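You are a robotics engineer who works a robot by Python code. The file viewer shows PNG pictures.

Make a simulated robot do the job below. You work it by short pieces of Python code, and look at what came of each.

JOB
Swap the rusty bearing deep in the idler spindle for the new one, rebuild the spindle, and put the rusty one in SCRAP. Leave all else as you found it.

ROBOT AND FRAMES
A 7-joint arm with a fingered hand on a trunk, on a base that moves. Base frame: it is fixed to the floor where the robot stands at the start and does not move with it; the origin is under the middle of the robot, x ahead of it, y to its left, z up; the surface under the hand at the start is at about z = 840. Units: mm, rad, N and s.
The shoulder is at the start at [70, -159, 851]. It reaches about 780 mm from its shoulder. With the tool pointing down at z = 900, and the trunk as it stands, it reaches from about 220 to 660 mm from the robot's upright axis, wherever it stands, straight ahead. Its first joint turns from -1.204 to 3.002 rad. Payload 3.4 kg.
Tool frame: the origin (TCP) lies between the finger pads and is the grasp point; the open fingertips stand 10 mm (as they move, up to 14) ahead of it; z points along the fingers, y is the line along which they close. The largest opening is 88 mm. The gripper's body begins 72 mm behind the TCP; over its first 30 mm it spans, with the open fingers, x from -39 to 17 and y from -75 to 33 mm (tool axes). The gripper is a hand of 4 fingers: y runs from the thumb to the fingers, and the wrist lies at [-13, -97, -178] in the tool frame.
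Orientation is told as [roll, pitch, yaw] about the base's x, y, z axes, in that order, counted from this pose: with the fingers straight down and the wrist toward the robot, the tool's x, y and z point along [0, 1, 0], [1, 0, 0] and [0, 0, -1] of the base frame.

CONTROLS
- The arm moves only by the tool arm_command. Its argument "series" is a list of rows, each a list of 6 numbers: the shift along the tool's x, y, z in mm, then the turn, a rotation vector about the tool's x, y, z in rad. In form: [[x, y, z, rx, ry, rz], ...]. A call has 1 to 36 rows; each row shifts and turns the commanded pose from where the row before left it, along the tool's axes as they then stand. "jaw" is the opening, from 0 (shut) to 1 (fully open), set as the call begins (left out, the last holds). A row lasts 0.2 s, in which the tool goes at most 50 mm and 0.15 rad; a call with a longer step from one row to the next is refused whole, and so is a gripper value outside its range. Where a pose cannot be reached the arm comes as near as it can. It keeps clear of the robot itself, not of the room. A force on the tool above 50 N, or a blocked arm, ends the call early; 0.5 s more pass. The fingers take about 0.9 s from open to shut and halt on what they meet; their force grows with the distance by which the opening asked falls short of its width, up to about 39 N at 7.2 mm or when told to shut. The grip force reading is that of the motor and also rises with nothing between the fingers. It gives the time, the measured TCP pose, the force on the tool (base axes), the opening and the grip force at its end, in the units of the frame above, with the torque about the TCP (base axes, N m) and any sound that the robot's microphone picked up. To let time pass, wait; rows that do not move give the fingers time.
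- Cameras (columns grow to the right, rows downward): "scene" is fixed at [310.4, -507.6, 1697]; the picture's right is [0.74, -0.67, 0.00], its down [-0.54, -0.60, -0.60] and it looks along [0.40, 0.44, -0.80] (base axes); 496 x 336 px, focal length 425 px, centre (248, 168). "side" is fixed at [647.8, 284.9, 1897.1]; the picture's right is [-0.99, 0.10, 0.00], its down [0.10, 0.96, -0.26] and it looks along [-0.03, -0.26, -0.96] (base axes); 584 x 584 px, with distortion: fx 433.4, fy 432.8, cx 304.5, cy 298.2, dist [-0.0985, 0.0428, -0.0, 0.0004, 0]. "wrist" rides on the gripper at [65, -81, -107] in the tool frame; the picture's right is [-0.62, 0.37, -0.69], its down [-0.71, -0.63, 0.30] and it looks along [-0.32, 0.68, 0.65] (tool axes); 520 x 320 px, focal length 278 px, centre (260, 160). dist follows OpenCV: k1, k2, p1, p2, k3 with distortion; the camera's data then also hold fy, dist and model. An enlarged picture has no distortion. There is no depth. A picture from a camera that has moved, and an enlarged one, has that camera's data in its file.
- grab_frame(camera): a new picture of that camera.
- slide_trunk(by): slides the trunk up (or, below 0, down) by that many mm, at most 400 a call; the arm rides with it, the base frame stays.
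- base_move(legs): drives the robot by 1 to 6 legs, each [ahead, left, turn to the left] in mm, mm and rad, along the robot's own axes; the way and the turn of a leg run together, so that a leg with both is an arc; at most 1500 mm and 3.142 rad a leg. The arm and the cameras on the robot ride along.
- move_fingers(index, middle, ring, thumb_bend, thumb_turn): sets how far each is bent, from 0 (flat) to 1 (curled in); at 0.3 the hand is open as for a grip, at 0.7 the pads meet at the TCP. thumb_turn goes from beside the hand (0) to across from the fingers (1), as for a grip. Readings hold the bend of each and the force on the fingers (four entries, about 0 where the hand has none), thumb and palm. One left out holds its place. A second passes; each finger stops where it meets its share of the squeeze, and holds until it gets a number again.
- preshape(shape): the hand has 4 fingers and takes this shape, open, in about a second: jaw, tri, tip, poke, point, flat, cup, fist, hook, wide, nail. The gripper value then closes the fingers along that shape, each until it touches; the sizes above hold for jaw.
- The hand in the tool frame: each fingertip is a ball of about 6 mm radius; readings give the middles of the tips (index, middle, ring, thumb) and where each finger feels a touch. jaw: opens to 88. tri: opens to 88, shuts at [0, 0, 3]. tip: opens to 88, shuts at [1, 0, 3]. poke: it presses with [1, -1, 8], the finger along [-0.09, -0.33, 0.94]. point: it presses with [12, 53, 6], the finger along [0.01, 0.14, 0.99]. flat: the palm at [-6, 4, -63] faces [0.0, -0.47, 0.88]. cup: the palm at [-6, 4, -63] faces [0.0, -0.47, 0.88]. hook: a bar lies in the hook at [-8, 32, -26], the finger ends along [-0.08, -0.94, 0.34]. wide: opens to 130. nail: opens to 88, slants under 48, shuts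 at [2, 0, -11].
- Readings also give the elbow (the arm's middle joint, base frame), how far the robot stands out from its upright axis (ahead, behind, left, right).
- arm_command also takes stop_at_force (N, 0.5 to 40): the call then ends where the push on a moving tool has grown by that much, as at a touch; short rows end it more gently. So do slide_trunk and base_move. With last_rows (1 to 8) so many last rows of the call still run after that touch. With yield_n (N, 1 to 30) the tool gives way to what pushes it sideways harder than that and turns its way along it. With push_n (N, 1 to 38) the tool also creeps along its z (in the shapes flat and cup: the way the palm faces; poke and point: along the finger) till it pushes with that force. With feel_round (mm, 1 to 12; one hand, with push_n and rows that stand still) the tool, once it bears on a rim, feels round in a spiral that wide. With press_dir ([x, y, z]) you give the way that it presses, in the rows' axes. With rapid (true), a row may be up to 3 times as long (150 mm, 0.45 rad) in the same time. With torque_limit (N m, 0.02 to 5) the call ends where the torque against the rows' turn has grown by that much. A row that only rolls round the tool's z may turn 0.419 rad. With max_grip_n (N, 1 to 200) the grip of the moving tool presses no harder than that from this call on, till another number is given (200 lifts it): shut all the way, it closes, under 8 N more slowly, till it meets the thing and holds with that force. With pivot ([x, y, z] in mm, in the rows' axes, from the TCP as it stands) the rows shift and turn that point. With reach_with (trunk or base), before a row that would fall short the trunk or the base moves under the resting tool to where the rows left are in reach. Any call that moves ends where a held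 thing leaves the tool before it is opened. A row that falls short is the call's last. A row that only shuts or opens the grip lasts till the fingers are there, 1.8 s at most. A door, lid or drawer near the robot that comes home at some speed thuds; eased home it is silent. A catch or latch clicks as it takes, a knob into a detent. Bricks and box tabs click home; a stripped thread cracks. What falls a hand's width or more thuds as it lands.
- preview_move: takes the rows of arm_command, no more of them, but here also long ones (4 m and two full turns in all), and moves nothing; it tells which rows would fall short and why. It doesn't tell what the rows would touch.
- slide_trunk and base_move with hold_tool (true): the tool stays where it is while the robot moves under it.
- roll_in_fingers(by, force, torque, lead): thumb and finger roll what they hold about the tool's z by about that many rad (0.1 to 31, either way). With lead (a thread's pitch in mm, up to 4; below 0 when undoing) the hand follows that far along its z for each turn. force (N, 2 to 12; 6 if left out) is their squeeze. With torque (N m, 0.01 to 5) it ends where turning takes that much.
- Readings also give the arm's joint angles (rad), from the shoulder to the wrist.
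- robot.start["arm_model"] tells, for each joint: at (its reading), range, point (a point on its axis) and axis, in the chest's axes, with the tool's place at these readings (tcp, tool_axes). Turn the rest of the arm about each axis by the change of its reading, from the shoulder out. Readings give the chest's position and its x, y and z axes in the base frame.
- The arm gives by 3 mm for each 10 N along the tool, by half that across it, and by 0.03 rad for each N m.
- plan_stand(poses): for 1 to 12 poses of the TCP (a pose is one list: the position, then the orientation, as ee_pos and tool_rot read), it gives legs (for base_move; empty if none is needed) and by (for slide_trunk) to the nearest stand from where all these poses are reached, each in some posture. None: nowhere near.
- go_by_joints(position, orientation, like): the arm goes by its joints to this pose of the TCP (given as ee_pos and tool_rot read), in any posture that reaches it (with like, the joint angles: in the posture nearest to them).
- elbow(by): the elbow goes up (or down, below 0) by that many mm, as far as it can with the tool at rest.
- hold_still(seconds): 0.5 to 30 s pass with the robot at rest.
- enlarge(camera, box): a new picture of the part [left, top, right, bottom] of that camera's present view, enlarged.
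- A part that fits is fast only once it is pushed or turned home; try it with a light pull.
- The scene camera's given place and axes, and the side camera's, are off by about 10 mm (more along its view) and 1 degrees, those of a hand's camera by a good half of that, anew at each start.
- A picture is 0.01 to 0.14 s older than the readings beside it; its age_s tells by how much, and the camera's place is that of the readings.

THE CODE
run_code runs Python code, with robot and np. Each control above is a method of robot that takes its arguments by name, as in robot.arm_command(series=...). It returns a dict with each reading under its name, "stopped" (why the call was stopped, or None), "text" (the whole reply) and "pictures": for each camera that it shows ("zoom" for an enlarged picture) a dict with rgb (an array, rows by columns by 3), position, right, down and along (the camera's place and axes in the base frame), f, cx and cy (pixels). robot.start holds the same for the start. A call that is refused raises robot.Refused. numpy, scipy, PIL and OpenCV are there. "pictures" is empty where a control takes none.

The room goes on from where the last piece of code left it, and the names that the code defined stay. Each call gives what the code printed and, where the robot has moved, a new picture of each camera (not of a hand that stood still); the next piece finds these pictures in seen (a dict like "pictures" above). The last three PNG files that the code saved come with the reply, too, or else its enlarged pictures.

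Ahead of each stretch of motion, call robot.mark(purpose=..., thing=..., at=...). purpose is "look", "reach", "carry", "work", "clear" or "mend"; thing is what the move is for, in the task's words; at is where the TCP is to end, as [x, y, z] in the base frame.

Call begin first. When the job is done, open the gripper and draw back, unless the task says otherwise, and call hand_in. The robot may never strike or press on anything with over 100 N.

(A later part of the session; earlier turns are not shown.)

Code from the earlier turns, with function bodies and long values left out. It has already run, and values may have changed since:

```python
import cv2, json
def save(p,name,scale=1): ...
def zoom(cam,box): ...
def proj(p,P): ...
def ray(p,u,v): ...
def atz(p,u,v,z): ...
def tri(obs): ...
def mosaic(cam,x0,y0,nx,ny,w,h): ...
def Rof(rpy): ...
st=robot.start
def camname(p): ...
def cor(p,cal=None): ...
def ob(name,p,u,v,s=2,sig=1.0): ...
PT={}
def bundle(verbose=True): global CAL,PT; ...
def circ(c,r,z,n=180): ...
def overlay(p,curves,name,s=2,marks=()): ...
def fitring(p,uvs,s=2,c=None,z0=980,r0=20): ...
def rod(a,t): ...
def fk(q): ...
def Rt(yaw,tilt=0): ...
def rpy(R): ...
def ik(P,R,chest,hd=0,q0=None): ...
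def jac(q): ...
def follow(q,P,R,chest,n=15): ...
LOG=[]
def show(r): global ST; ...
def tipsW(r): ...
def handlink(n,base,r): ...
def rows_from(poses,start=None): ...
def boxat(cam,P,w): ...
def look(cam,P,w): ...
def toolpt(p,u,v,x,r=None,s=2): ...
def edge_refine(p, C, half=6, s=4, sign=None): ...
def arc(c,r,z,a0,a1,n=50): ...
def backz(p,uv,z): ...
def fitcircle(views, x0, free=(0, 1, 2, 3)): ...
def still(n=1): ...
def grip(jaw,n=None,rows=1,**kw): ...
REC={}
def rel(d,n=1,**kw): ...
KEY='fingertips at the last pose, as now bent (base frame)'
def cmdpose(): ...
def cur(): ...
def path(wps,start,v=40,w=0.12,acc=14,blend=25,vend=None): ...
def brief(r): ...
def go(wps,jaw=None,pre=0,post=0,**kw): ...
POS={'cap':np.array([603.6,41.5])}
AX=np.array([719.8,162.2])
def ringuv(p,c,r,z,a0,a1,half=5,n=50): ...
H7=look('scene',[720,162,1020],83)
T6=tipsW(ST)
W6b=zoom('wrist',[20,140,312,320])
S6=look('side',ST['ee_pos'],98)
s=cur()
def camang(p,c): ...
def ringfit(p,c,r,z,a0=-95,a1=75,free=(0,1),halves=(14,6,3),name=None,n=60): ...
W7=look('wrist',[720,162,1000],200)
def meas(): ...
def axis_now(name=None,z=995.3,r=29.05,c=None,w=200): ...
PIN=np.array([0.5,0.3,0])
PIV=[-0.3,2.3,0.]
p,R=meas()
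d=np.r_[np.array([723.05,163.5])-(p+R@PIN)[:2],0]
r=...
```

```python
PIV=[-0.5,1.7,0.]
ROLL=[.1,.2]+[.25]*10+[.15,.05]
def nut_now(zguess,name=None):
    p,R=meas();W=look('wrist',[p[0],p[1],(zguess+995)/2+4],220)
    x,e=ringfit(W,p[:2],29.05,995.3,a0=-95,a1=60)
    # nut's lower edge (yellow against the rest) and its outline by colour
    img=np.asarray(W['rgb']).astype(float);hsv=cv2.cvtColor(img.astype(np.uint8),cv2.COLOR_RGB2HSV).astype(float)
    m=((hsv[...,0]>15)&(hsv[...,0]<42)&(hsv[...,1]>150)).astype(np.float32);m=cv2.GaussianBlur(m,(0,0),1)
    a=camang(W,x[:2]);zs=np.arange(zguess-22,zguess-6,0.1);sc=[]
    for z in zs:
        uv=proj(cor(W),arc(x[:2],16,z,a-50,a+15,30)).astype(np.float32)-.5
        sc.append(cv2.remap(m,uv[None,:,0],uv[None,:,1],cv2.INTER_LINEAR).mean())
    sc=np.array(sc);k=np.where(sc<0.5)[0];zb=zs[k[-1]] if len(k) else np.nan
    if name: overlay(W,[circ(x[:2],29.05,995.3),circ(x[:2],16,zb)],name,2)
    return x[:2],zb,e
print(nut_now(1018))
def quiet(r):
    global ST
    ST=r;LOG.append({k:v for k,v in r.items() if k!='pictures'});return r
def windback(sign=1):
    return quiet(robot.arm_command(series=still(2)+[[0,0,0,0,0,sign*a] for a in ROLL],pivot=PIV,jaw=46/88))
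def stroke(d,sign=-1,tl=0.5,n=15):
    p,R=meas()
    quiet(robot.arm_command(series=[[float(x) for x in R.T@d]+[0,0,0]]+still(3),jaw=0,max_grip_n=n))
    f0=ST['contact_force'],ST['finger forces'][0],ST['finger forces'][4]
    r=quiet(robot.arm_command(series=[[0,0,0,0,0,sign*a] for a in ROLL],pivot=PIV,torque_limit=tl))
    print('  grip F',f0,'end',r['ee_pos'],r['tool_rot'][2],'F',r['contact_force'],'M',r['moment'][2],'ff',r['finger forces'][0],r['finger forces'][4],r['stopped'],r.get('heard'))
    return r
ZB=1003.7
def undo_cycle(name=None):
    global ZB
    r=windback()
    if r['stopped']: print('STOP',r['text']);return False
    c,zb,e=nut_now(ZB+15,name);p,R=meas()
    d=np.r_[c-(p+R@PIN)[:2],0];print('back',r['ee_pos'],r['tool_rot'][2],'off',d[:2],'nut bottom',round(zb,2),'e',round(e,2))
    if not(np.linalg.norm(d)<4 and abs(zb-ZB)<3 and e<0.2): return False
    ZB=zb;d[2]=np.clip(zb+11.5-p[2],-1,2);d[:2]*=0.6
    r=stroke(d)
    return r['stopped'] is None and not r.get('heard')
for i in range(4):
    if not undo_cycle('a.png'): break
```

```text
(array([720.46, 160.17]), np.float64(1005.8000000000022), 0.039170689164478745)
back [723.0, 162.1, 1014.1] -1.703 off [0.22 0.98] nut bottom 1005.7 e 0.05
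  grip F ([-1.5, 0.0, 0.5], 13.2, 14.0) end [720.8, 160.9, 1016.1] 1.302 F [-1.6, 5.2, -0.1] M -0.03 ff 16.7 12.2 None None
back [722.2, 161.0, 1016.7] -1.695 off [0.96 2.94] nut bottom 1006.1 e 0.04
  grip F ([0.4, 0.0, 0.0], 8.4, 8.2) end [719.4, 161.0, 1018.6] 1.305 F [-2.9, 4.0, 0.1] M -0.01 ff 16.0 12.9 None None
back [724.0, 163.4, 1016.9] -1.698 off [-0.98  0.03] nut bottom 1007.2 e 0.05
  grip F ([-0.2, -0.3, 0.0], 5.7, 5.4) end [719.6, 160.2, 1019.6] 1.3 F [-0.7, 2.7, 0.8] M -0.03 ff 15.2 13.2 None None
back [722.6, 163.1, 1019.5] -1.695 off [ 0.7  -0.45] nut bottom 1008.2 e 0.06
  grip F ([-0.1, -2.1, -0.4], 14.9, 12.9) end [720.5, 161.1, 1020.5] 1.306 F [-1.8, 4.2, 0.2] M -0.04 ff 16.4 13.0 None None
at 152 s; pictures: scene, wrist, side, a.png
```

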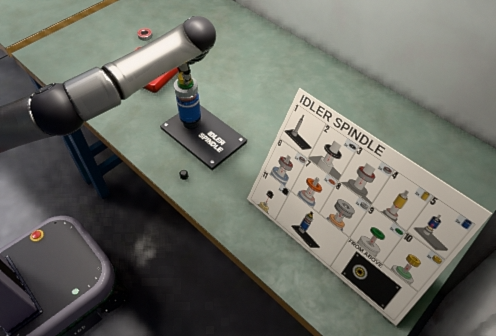

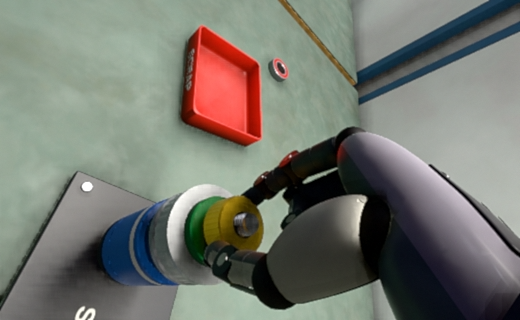

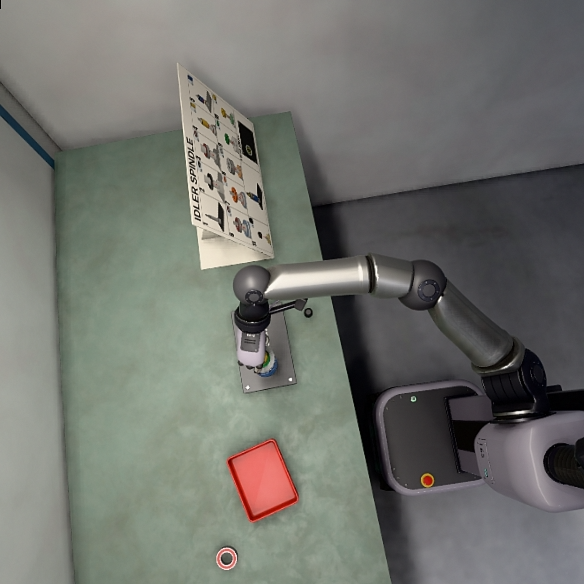

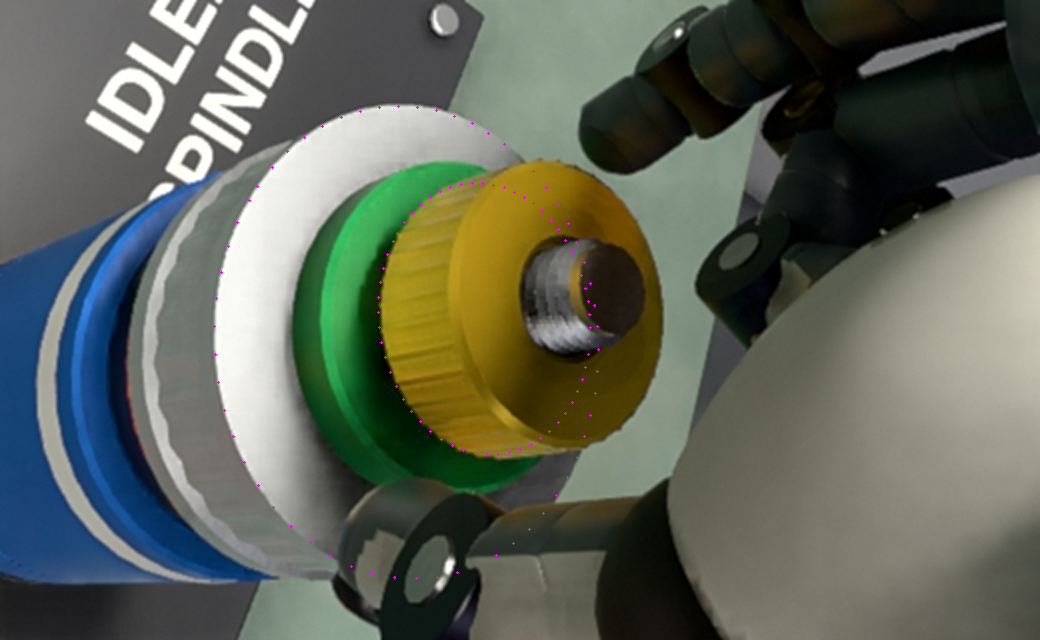

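```python
PIV=[-0.8,1.3,0.]
hist=[]
for i in range(14):
    if not undo_cycle('a.png'): break
    hist.append(ZB)
    if len(hist)>=3 and hist[-1]-hist[-3]<0.7: print('not rising');break
save(look('scene',[720,162,1025],83),'b.png',2)
```

```text
back [724.4, 162.4, 1019.6] -1.701 off [-1.66  1.7 ] nut bottom 1008.4 e 0.03
  grip F ([0.2, -0.9, 0.2], 8.6, 7.3) end [719.3, 160.6, 1020.2] 1.301 F [-1.7, 5.2, 0.8] M -0.03 ff 16.3 12.9 None None
back [722.2, 164.2, 1020.7] -1.698 off [ 0.36 -0.28] nut bottom 1009.2 e 0.05
  grip F ([0.6, 0.4, 0.1], 8.5, 9.4) end [719.8, 159.9, 1020.6] 1.298 F [-2.2, 1.6, 0.6] M 0.05 ff 13.2 13.0 None None
back [723.7, 163.1, 1020.4] -1.695 off [-1.76  0.08] nut bottom 1010.2 e 0.06
  grip F ([0.1, 0.7, 0.0], 7.3, 6.9) end [720.9, 161.7, 1022.5] 1.3 F [2.8, 1.1, 1.1] M 0.01 ff 15.2 13.8 None None
back [721.3, 163.2, 1020.9] -1.698 off [ 2.02 -0.06] nut bottom 1011.8 e 0.01
  grip F ([-0.3, -1.3, -0.2], 12.1, 10.5) end [720.9, 160.0, 1023.4] 1.301 F [-0.6, 3.0, -0.5] M 0.0 ff 15.6 12.5 None None
back [723.9, 163.0, 1023.0] -1.693 off [-1.18  0.41] nut bottom 1011.6 e 0.05
  grip F ([-0.4, -2.2, -0.2], 10.1, 8.5) end [720.6, 161.2, 1023.3] 1.3 F [0.4, 0.1, -0.7] M 0.05 ff 14.2 12.8 None None
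back [722.9, 163.0, 1022.5] -1.7 off [0.65 0.84] nut bottom 1011.5 e 0.01
  grip F ([-0.5, -1.6, -1.2], 15.6, 14.1) end [722.0, 160.8, 1023.7] 1.304 F [3.2, -0.1, -0.3] M 0.01 ff 15.7 14.4 None None
not rising
at 211 s; pictures: scene, wrist, side, a.png, b.png
```

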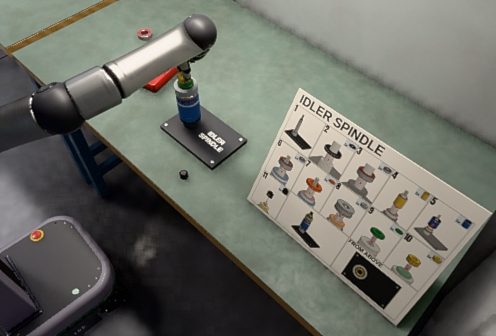

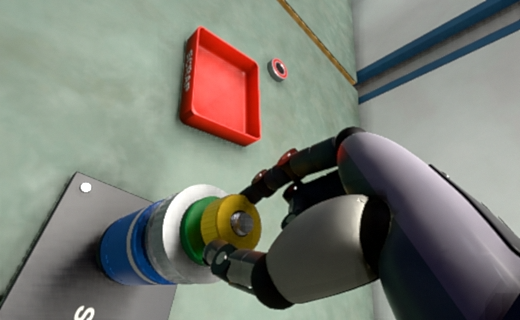

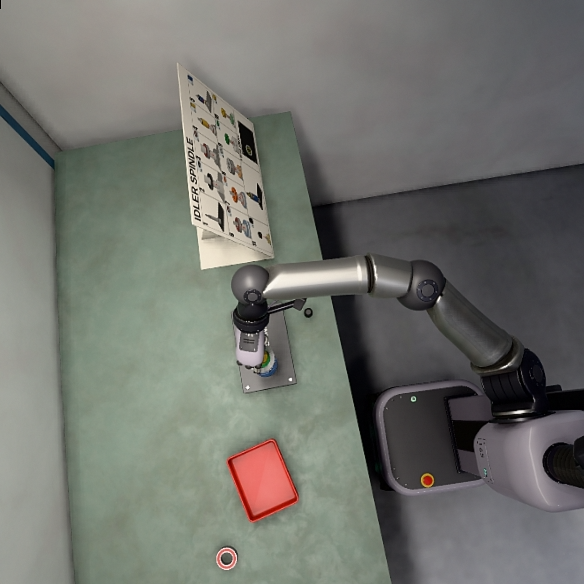

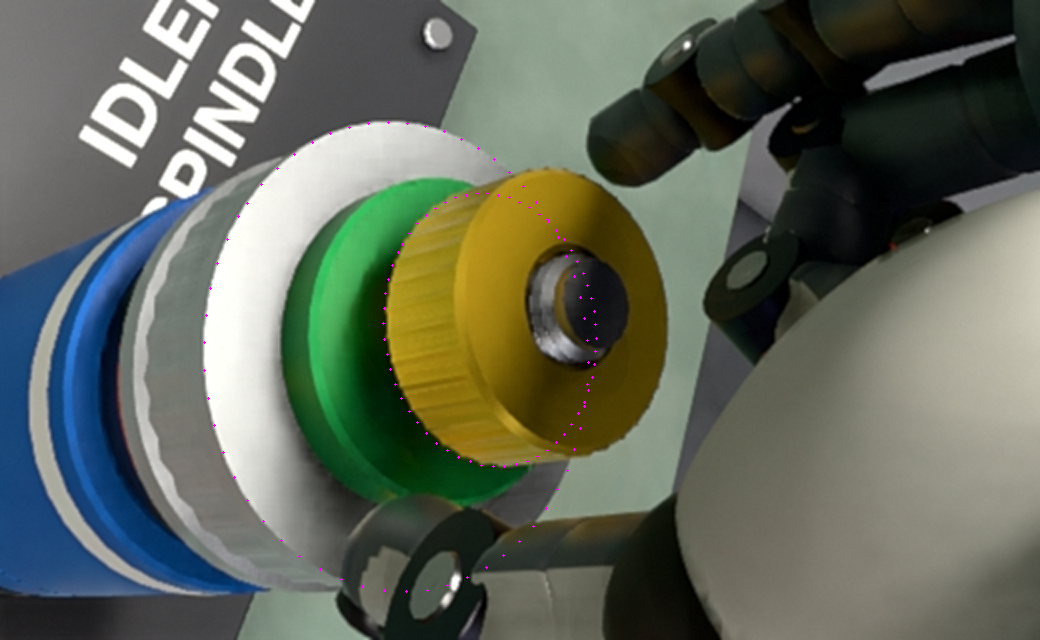

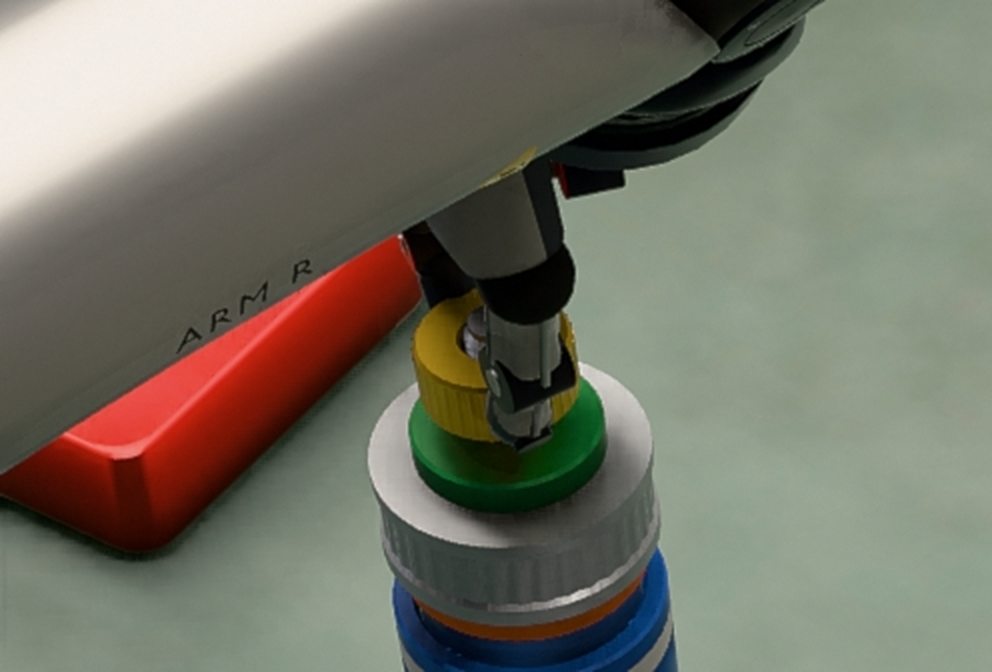

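```python
REC['nut_free']=LOG[-1]
robot.mark(purpose='work',thing='yellow knurled nut: lift it off',at=[722,161,1050])
r=rel([0,0,26],10,stop_at_force=7)
save(look('wrist',ST['ee_pos'],160),'a.png',2);save(look('scene',[720,162,1025],83),'b.png',2)
```

```text
t 213.3 stop: None | pos [720.4, 160.9, 1050.3] rot [0.002, 0.0, 1.301] F [0.8, 0.6, -1.0] M [-0.01, 0.01, 0.01] open 25.0 grip 15.2
   tips [1.5, 18.0, 4.2] [2.1, -19.8, 3.0] ff [13.9, 0.0, 0.1, 0.0, 13.9, 0.1] ['touch: [[1.9, 16.7, 4.2], -, -, [2.7, -16.2, 1.7]]']
at 213 s; pictures: scene, wrist, side, a.png, b.png
```

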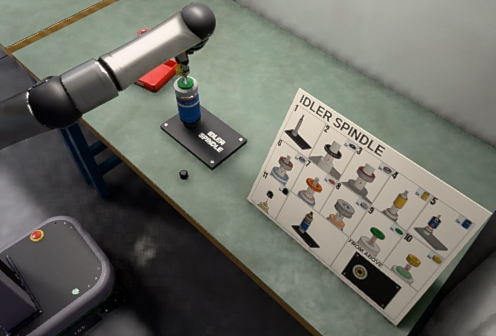

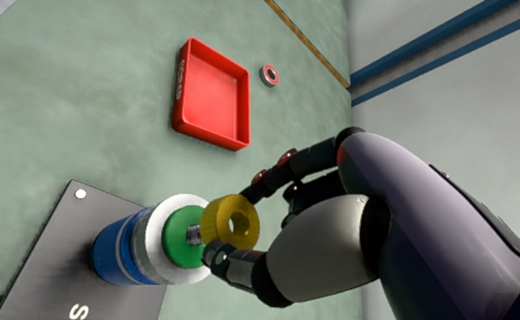

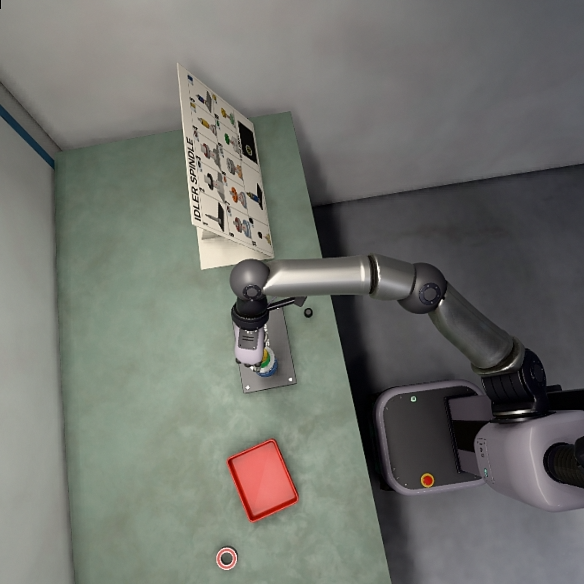

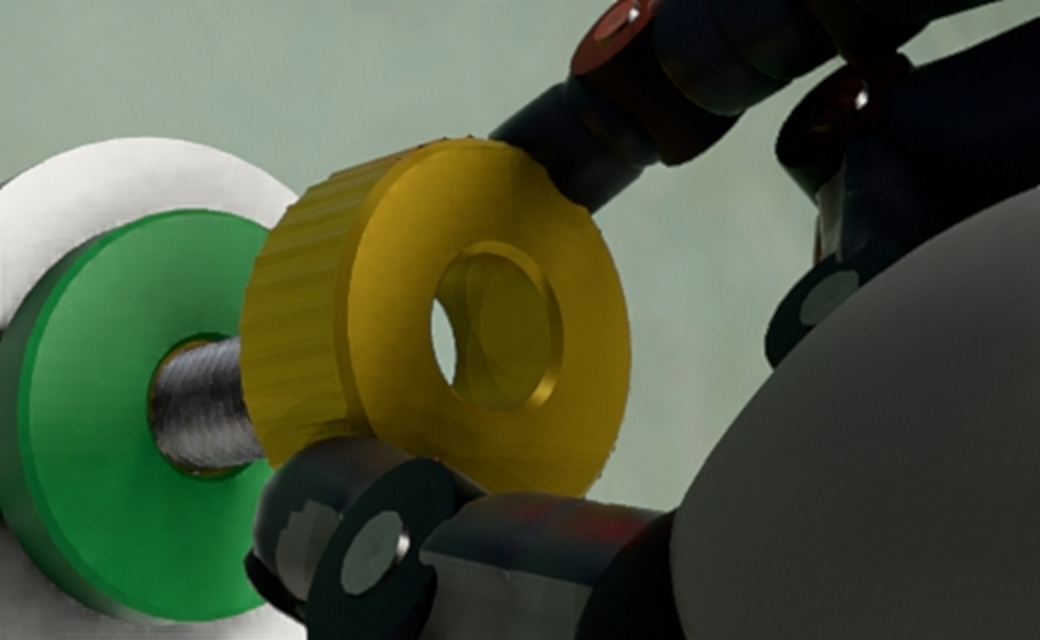

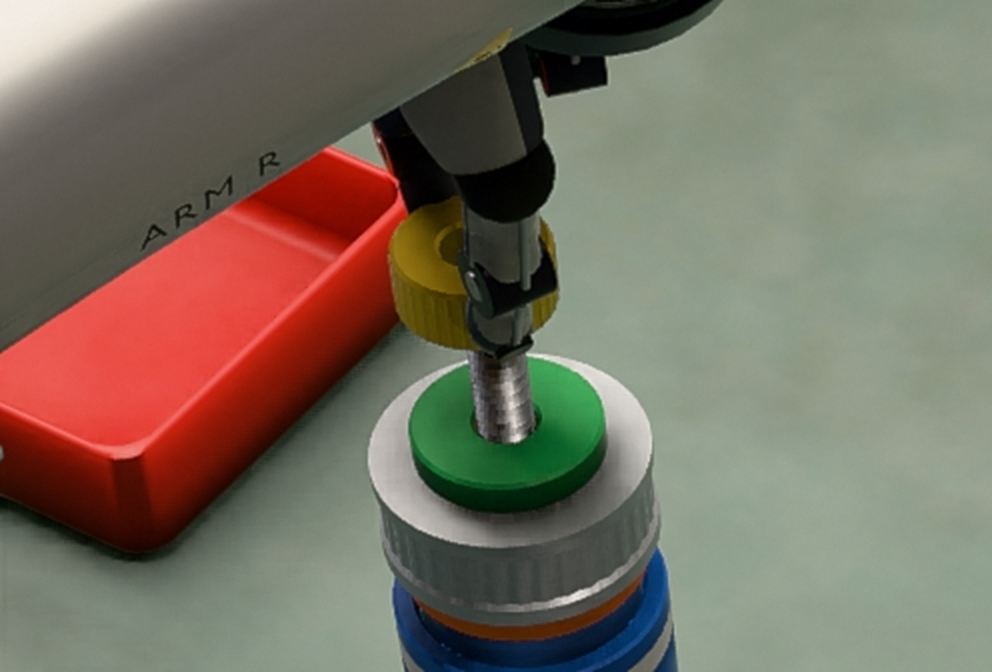

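```python
robot.mark(purpose='carry',thing='yellow knurled nut to the bench',at=[603,105,855])
r=go([([712,158,1062],Rt(68)),([630,118,1040],Rt(30)),([603,105,930],Rt(5)),([603,105,866],Rt(0))],v=45,w=0.14,blend=45,vend=5)
r=rel([0,0,-16],8,stop_at_force=3)
save(look('wrist',ST['ee_pos'],160),'a.png',2)
```

```text
t 217.2 stop: None | pos [604.1, 105.9, 866.4] rot [0.0, 0.003, 0.0] F [0.0, -1.2, -1.4] M [0.01, -0.03, 0.0] open 22.2 grip 14.6
   q [2.519, 1.717, 0.642, 2.121, -1.974, -1.075, 0.531] tips [-0.3, 18.3, 4.0] [1.2, -18.4, 1.8] ff [14.8, 0.0, 0.1, 0.1, 14.7, 0.0] ['touch: [[0.0, 15.6, 3.5], -, -, [0.8, -15.6, 2.0]]']
t 219.5 stop: stopped in row 8: the force on the tool changed by as much as was asked; the commanded pose now lies on the row's line, as far along as the tool got | pos [604.8, 105.1, 853.6] rot [0.0, 0.002, 0.0] F [-0.8, 0.5, 0.4] M [-0.02, -0.02, -0.02] open 22.2 grip 15.4
   tips [-0.3, 18.3, 4.0] [0.5, -19.2, 2.0] ff [14.8, 0.1, 0.1, 0.0, 15.1, 0.0] ['touch: [[0.2, 16.2, 3.7], -, -, [1.2, -16.0, 2.5]]', "stopped in row 8: the force on the tool changed by as much as was asked; the commanded pose now lies on the row's line, as far along as the tool got"]
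at 220 s; pictures: scene, wrist, side, a.png
```

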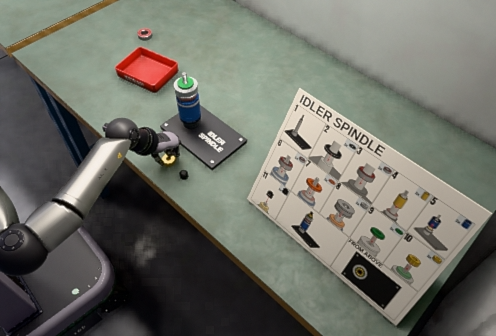

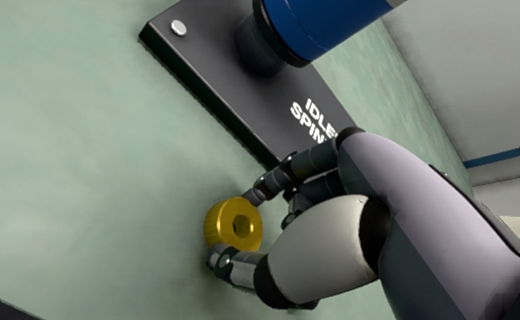

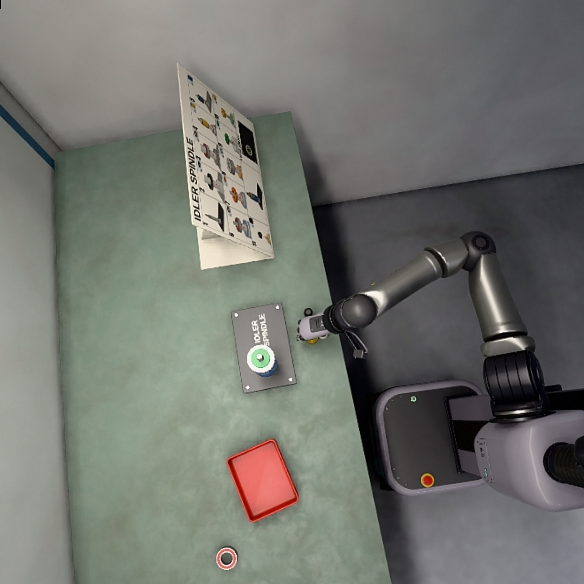

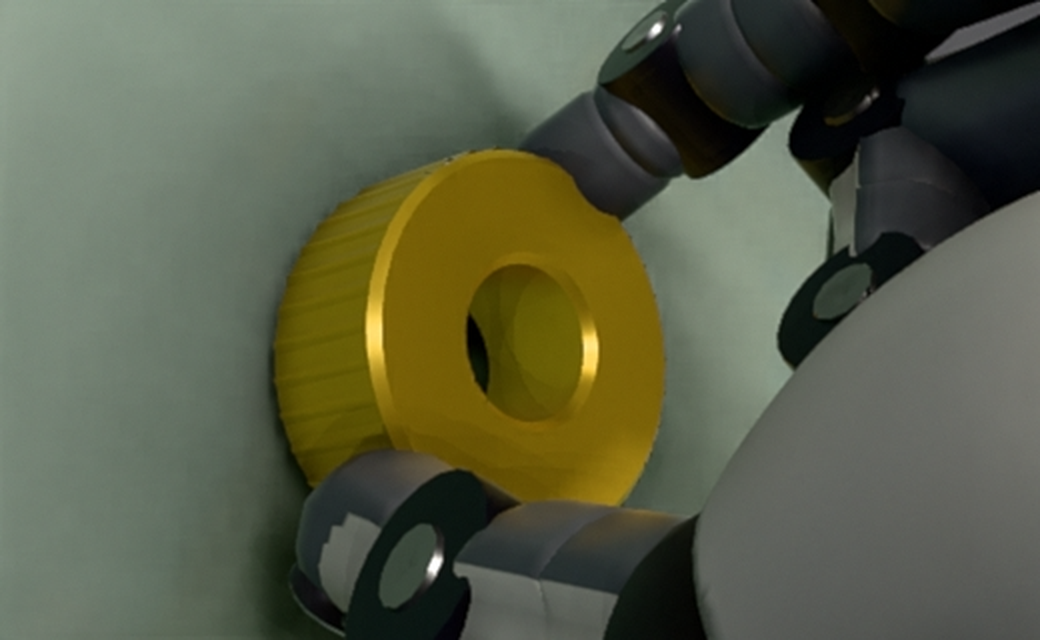

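```python
REC['nut_table']=LOG[-1]
def cur():
    global ST
    p,R,e=cmdpose()
    if e>1.5:
        ST=dict(ST);f=np.array(robot.preview_move(series=still(1))[KEY],float)
        R=CMDR;tips=np.array(ST['fingertips']);p=(f-tips@R.T)[[0,3]].mean(0);print('(fingers still moving)',e,p)
    if np.linalg.norm(p-ST['ee_pos'])>8: print('cmdpose odd',p,e);return meas()
    return p,R
def fresh():
    r=robot.grab_frame(camera='wrist');return r
print(fresh().keys())
PINV=np.array([0.5,0,2.7])
def tcp_for(P,R): return np.array(P,float)-R@PINV
def release(jaw,wps,**kw):
    return go(wps,jaw=jaw,pre=4,**kw)
CMDR=cur()[1]
RS=Rt(-15,40)
POS['nut']=np.array([604.8,105.8])
robot.mark(purpose='reach',thing='green washer',at=tcp_for([720,162,1001],RS).tolist())
r=release(48/88,[([604.5,105,925],Rt(0)),([650,110,1050],Rt(-8,22)),(tcp_for([719.8,160,1064],RS),RS),(tcp_for([719.8,162,1020],RS),RS)],v=45,w=0.14,blend=40,vend=5)
W8=look('wrist',[720,162,1005],200);print(ringfit(W8,AX,29.05,995.3,name='a.png'))
S8=look('side',[720,162,1005],98);overlay(S8,[circ(AX,29.05,995.3)],'b.png',2,marks=list(tipsW(ST)))
H8=look('scene',[720,162,1020],83);overlay(H8,[],'c.png',2,marks=list(tipsW(ST)))
```

```text
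dict_keys(['stopped', 'text', 'taken', 'pictures'])
t 224.0 stop: None | pos [718.7, 159.3, 1022.8] rot [0.699, 0.005, -0.265] F [-1.2, 0.1, 0.6] M [0.0, 0.01, -0.01] open 48.5 grip 0.0
   q [2.426, 1.288, 0.843, 1.667, -1.197, -0.754, 0.756] tips [0.0, 30.0, 3.6] [-0.4, -31.3, 2.1] ff [0.0, 0.0, 0.1, 0.0, 0.0, 0.1] []
(array([720.37, 160.93, 995.3 ,  29.05]), 0.18141921787168158)
at 224 s; pictures: scene, wrist, side, a.png, b.png, c.png
```

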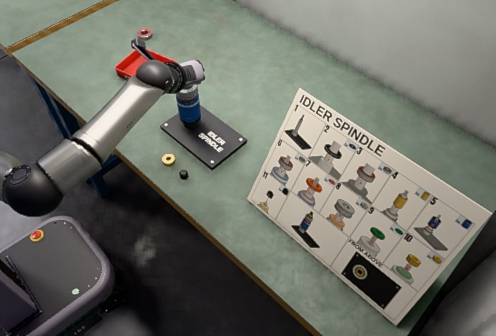

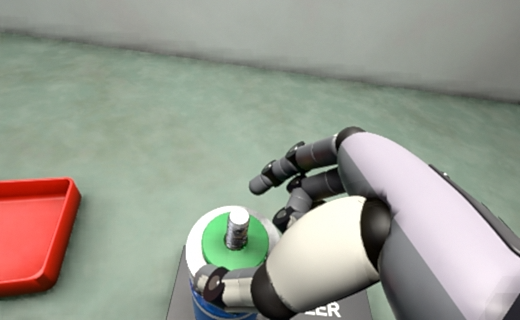

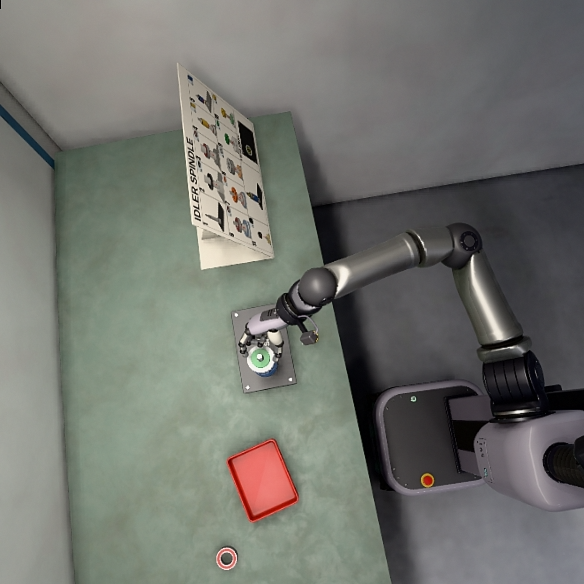

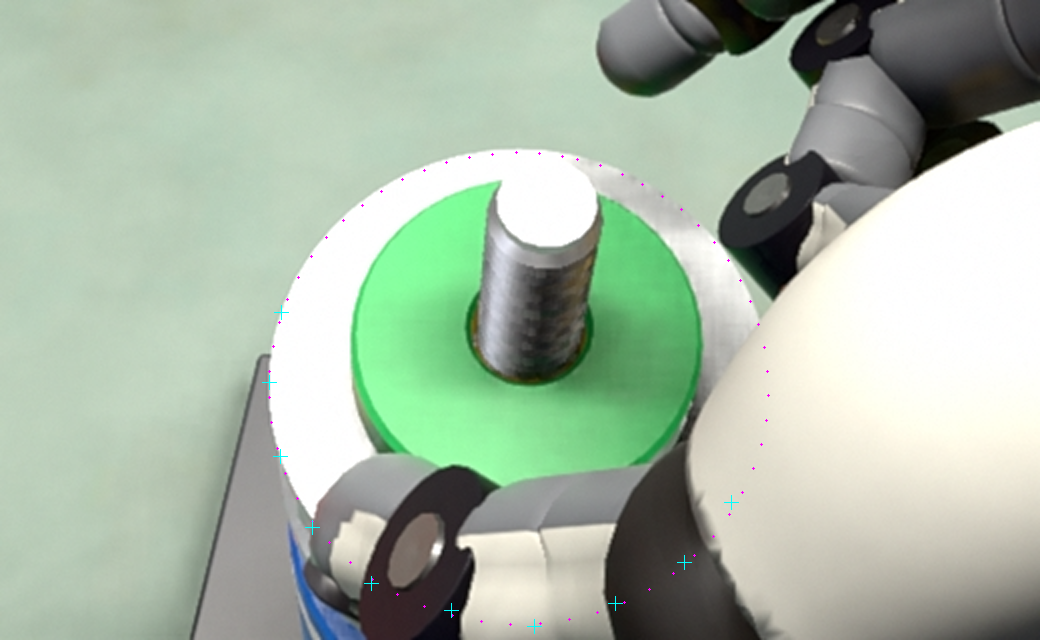

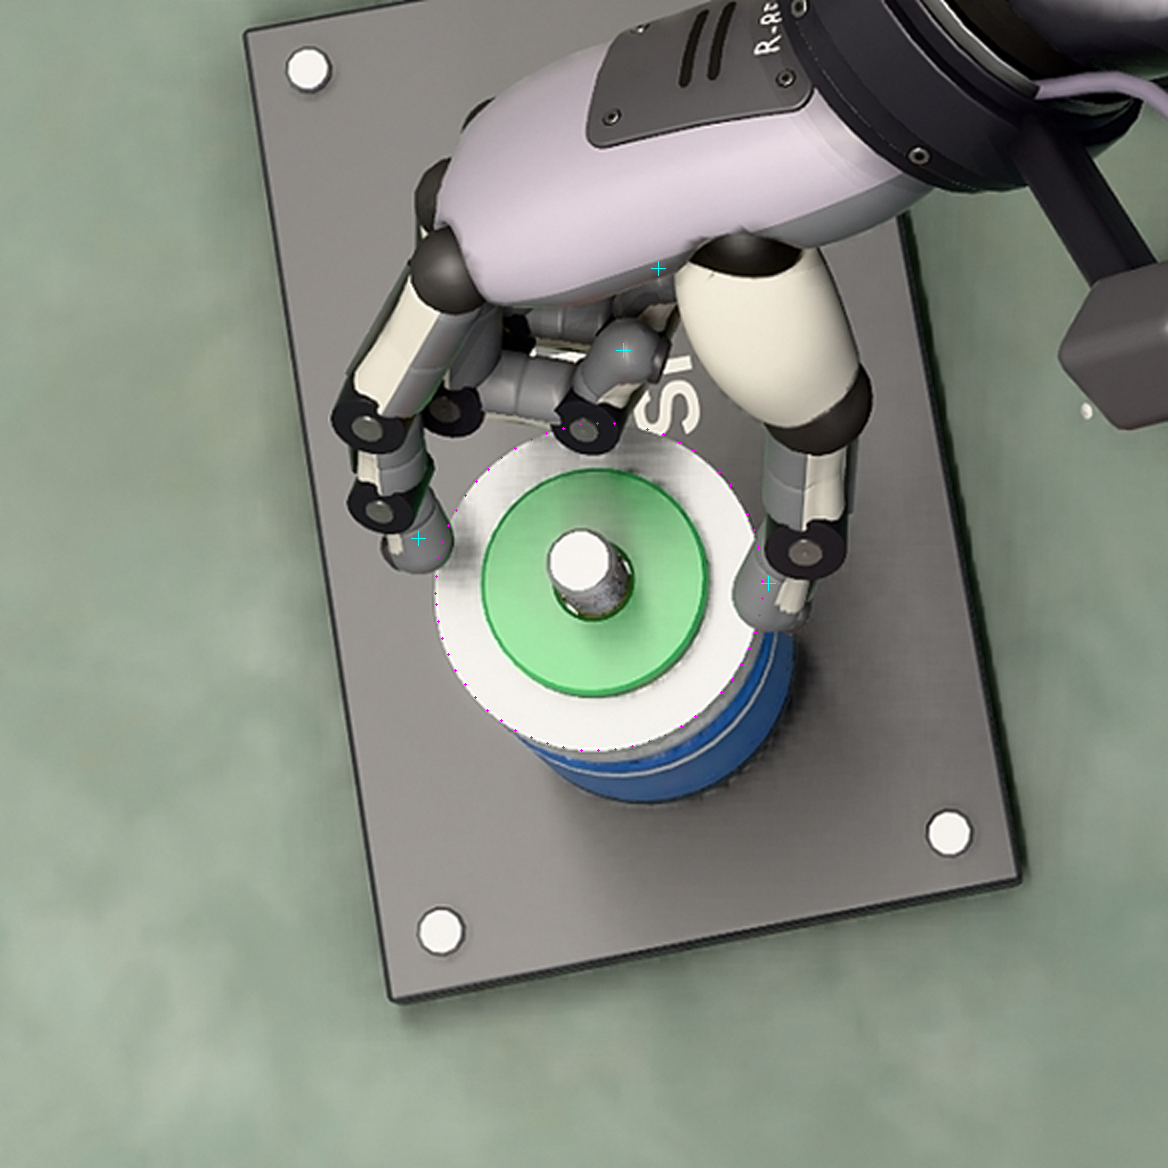

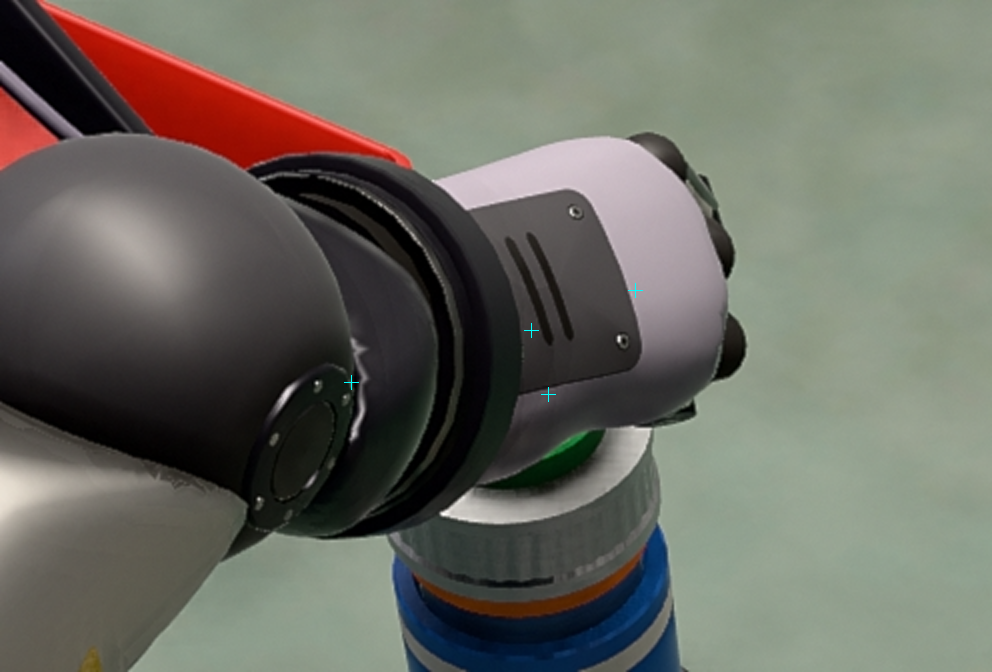

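```python
x,e=ringfit(W8,AX,29.05,995.3,a0=-170,a1=-60);print(x,e)
x2,e=ringfit(W8,AX,19.9,1002,a0=-170,a1=-60,halves=(8,4,3));print(x2,e,ringfit(W8,AX,19.9,1002,a0=140,a1=300,halves=(8,4,3),free=(0,1,2)))
def pinch(): 
    p,R=meas();return p+R@PINV
print(pinch(),cur()[0])
def shift_rows(d,n):
    p,R=meas();return [[float(v) for v in R.T@np.array(d,float)/n]+[0.,0,0]]*n
def do(rows,**kw):
    r=show(robot.arm_command(series=rows,**kw));brief(r);return r
d=x[:2]-pinch()[:2];print(d)
r=do(shift_rows([d[0],d[1],-12],3)+shift_rows([0,0,-12],8),jaw=46/88,stop_at_force=2.5)
save(look('wrist',[720,162,1002],160),'a.png',2);save(look('side',[720,162,1005],70),'b.png',1.5);print(pinch())
```

```text
[720.84 161.04 995.3   29.05] 0.0043072019107111
[ 720.95  161.04 1002.     19.9 ] 0.06482536861551935 (array([ 719.54,  160.68, 1004.44,   19.9 ]), 0.06533716071915663)
[ 719.25  161.35 1021.05] [ 719.47  160.33 1021.82]
[ 1.6  -0.31]
t 226.9 stop: stopped in row 11: the force on the tool changed by as much as was asked; the commanded pose now lies on the row's line, as far along as the tool got | pos [721.5, 159.6, 1000.8] rot [0.699, 0.003, -0.265] F [-0.7, 0.4, 1.4] M [-0.03, -0.04, -0.01] open 46.4 grip 0.2
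   q [2.396, 1.295, 0.817, 1.679, -1.204, -0.7, 0.744] tips [0.0, 28.7, 4.3] [-0.6, -29.9, 2.2] ff [1.6, 0.0, 0.0, 0.0, 0.6, 0.1] ['touch: [[-2.9, 28.4, 7.3], -, -, [-3.2, -27.7, 7.0]]']
[722.05 161.65 999.05]
at 227 s; pictures: scene, wrist, side, a.png, b.png
```

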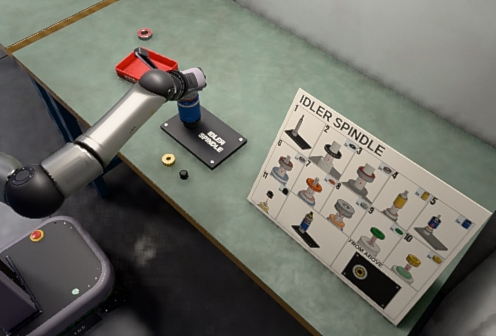

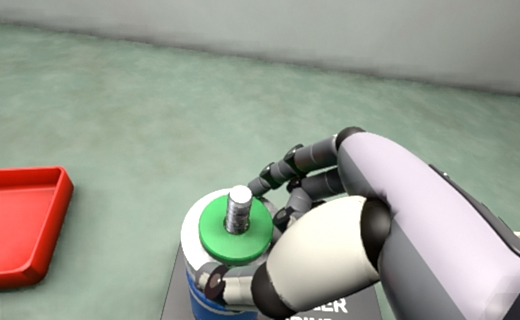

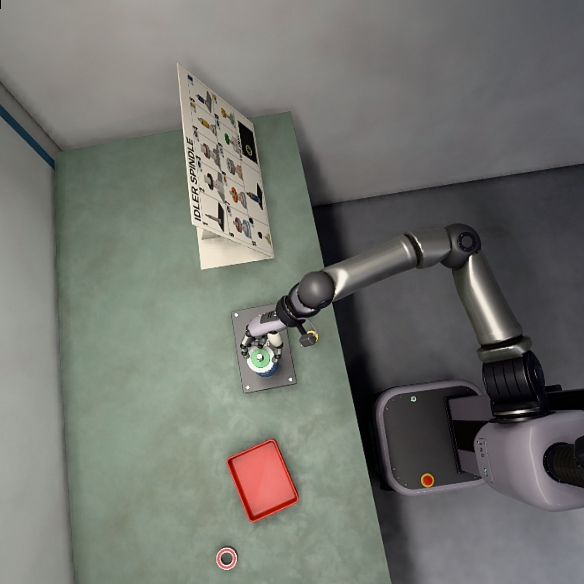

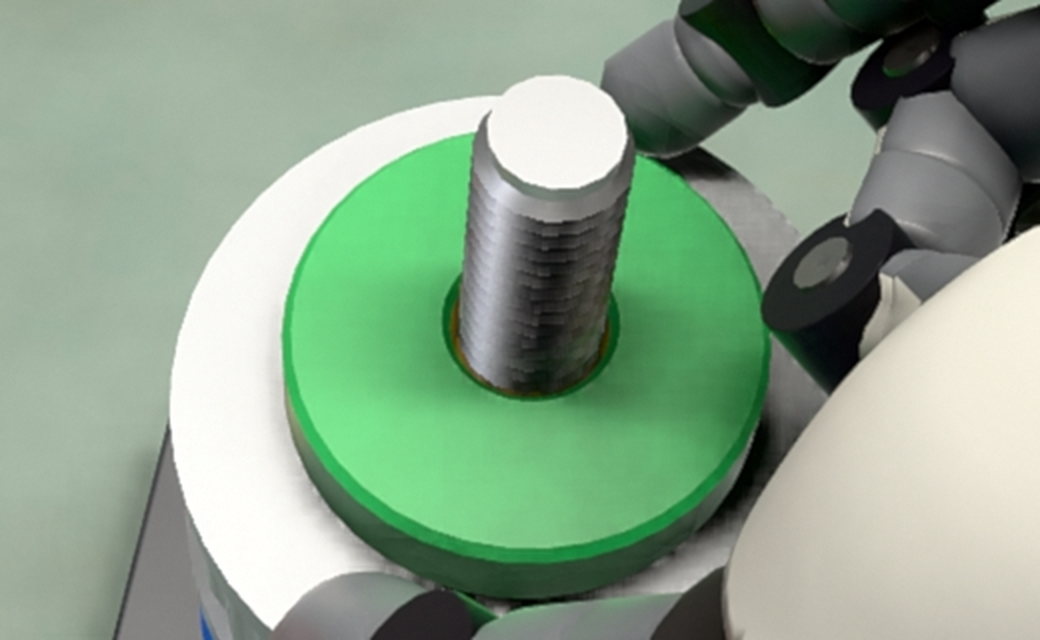

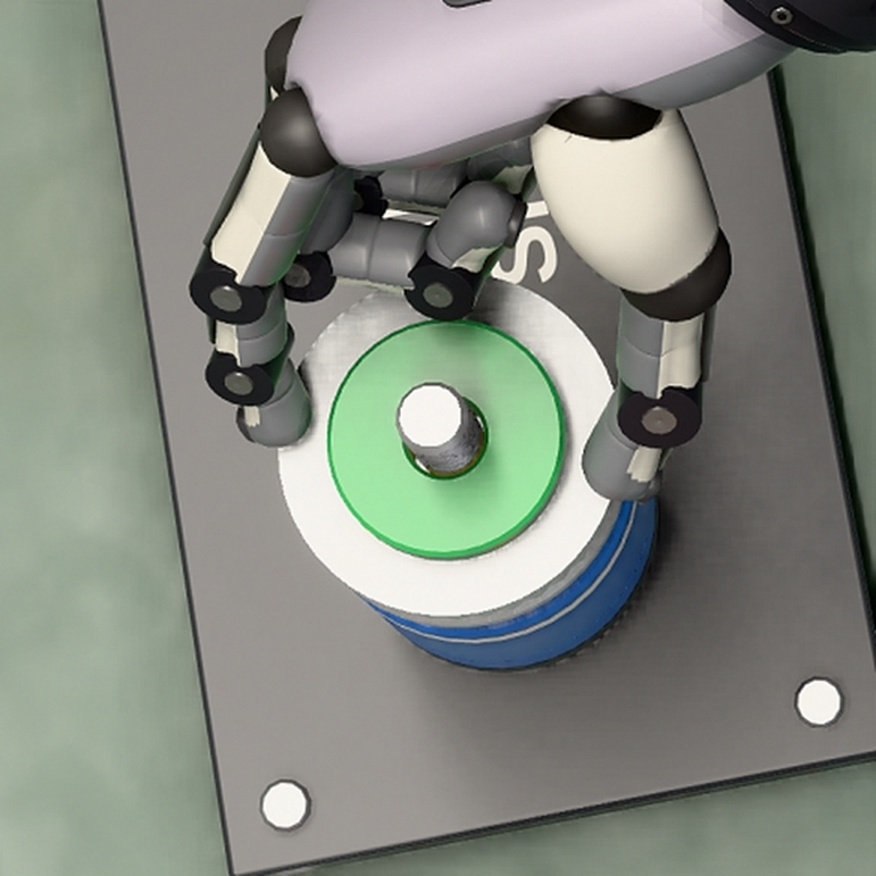

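```python
r=grip(0,10)
REC['green_shaft']=LOG[-1]
robot.mark(purpose='carry',thing='green washer to the bench',at=[600,175,848])
r=do(shift_rows([0,0,6],2)+shift_rows([0,0,34],7),stop_at_force=6)
save(look('wrist',pinch(),160),'a.png',2);save(look('side',pinch(),70),'b.png',1.5);print(pinch())
```

```text
t 227.8 stop: None | pos [721.6, 159.6, 1001.2] rot [0.699, 0.003, -0.265] F [0.7, -0.2, 3.1] M [-0.02, -0.06, -0.05] open 39.1 grip 10.2
   tips [[-0.2, 26.1, 4.2], [-6.7, -2.9, -41.2], [-20.6, -6.0, -47.4], [0.6, -26.4, 2.4]] ff [6.1, 0.1, 0.0, 0.0, 5.0, 0.0] ['mean force: [0.46, -0.46, 2.62]', 'touch: [[-4.0, 28.1, 9.1], -, -, [-3.5, -27.6, 8.7]]', "joints allow a turn about the tool's z of: [2.094, -1.92]"]
t 230.1 stop: None | pos [720.9, 160.1, 1040.8] rot [0.697, 0.004, -0.264] F [-0.7, 0.0, -2.3] M [0.01, 0.03, 0.01] open 37.6 grip 10.6
   q [2.457, 1.26, 0.845, 1.635, -1.164, -0.789, 0.749] tips [0.1, 26.2, 3.1] [-0.5, -26.5, 2.7] ff [8.7, 0.0, 0.0, 0.0, 8.9, 0.0] ['touch: [[-5.5, 27.3, 8.4], -, -, [-5.1, -30.2, 8.7]]']
[ 721.45  162.15 1039.05]
at 230 s; pictures: scene, wrist, side, a.png, b.png
```

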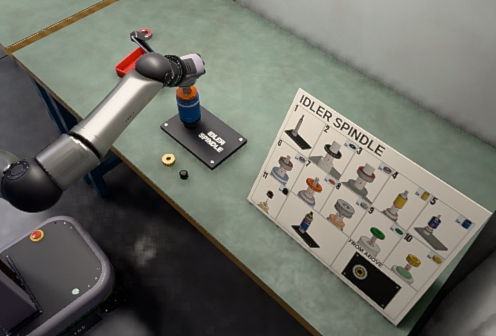

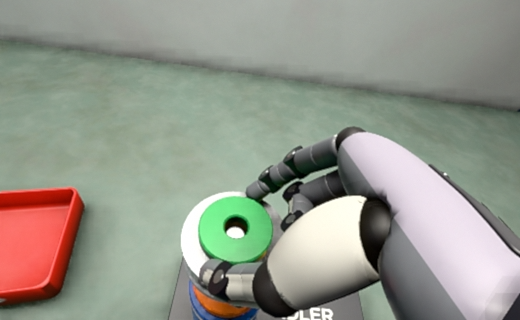

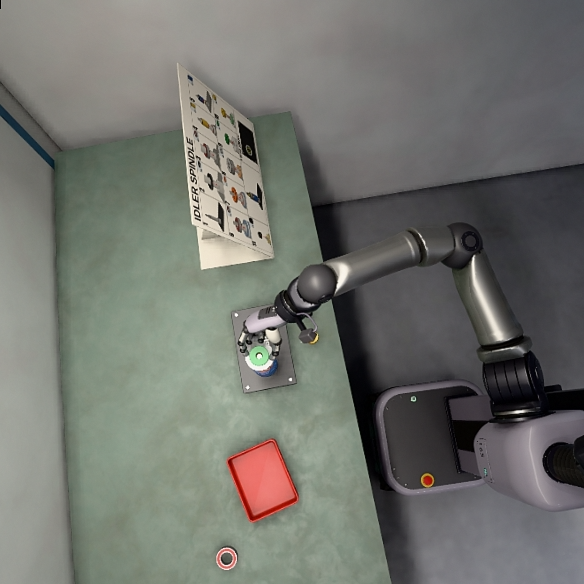

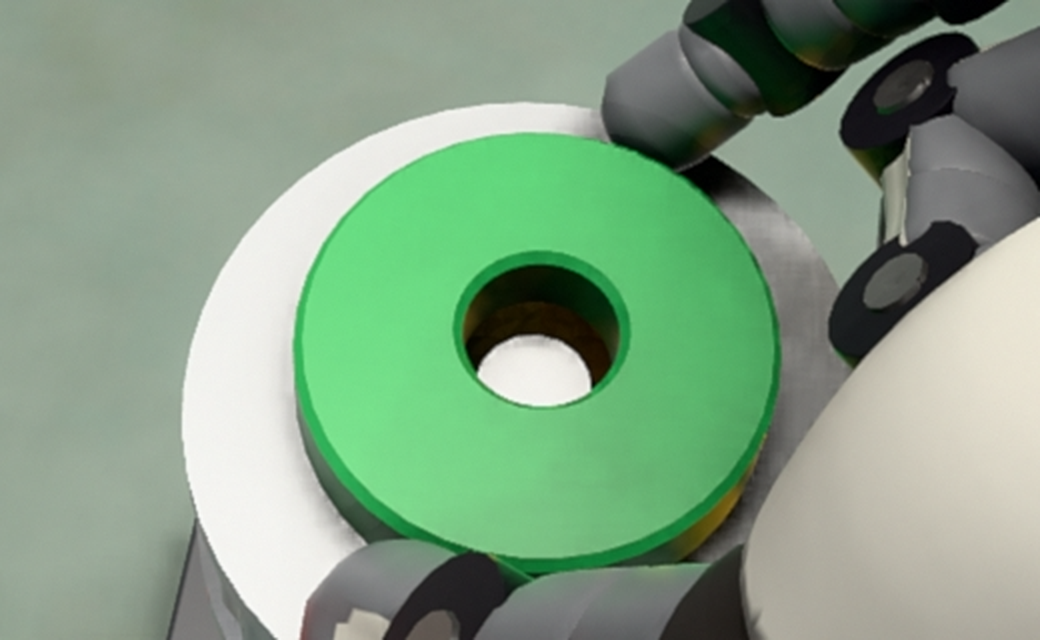

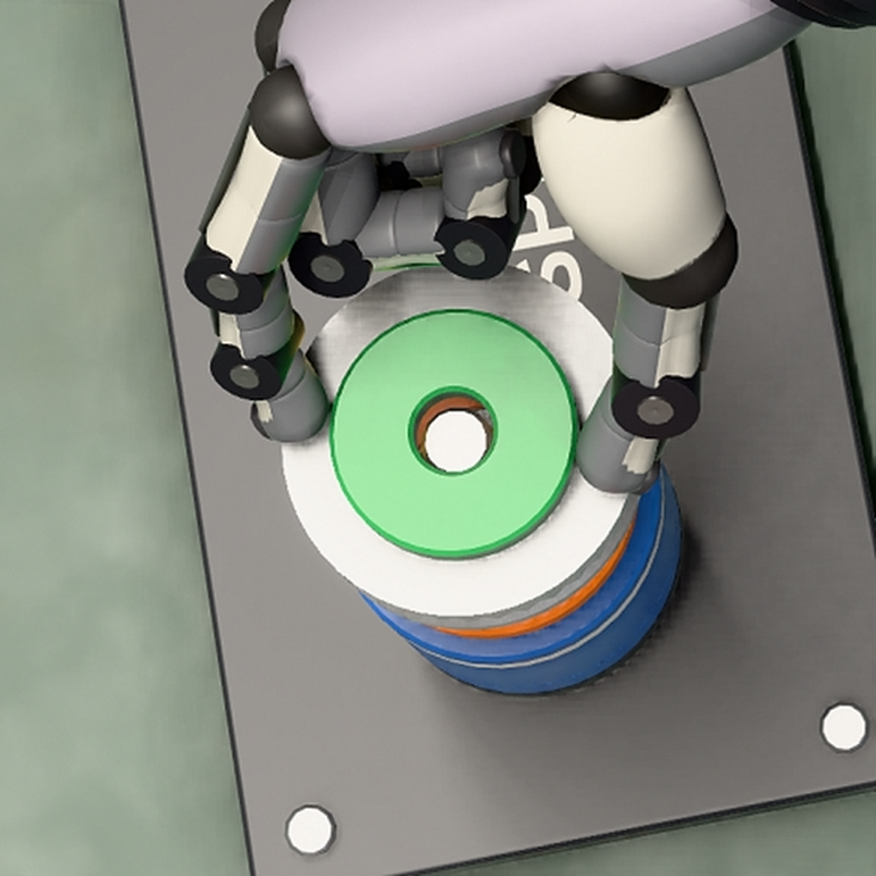

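```python
robot.mark(purpose='mend',thing='pulley: lower it back for a deeper grip',at=[721.5,159.6,1001])
r=do(shift_rows([0,0,-40],10),stop_at_force=4)
save(look('wrist',pinch(),160),'a.png',2);save(look('side',pinch(),70),'b.png',1.5);print(pinch())
```

```text
t 232.9 stop: stopped in row 10: the force on the tool changed by as much as was asked; the commanded pose now lies on the row's line, as far along as the tool got | pos [721.8, 160.1, 1002.4] rot [0.697, 0.004, -0.264] F [0.4, -0.5, 0.9] M [-0.03, 0.0, 0.01] open 37.6 grip 9.6
   q [2.412, 1.288, 0.798, 1.674, -1.192, -0.698, 0.737] tips [0.1, 26.2, 3.1] [-0.1, -26.8, 2.4] ff [9.0, 0.1, 0.1, 0.0, 9.0, 0.1] ['touch: [[-5.0, 27.1, 9.4], -, -, [-3.9, -28.9, 8.6]]']
[ 722.35  162.15 1000.65]
at 233 s; pictures: scene, wrist, side, a.png, b.png
```

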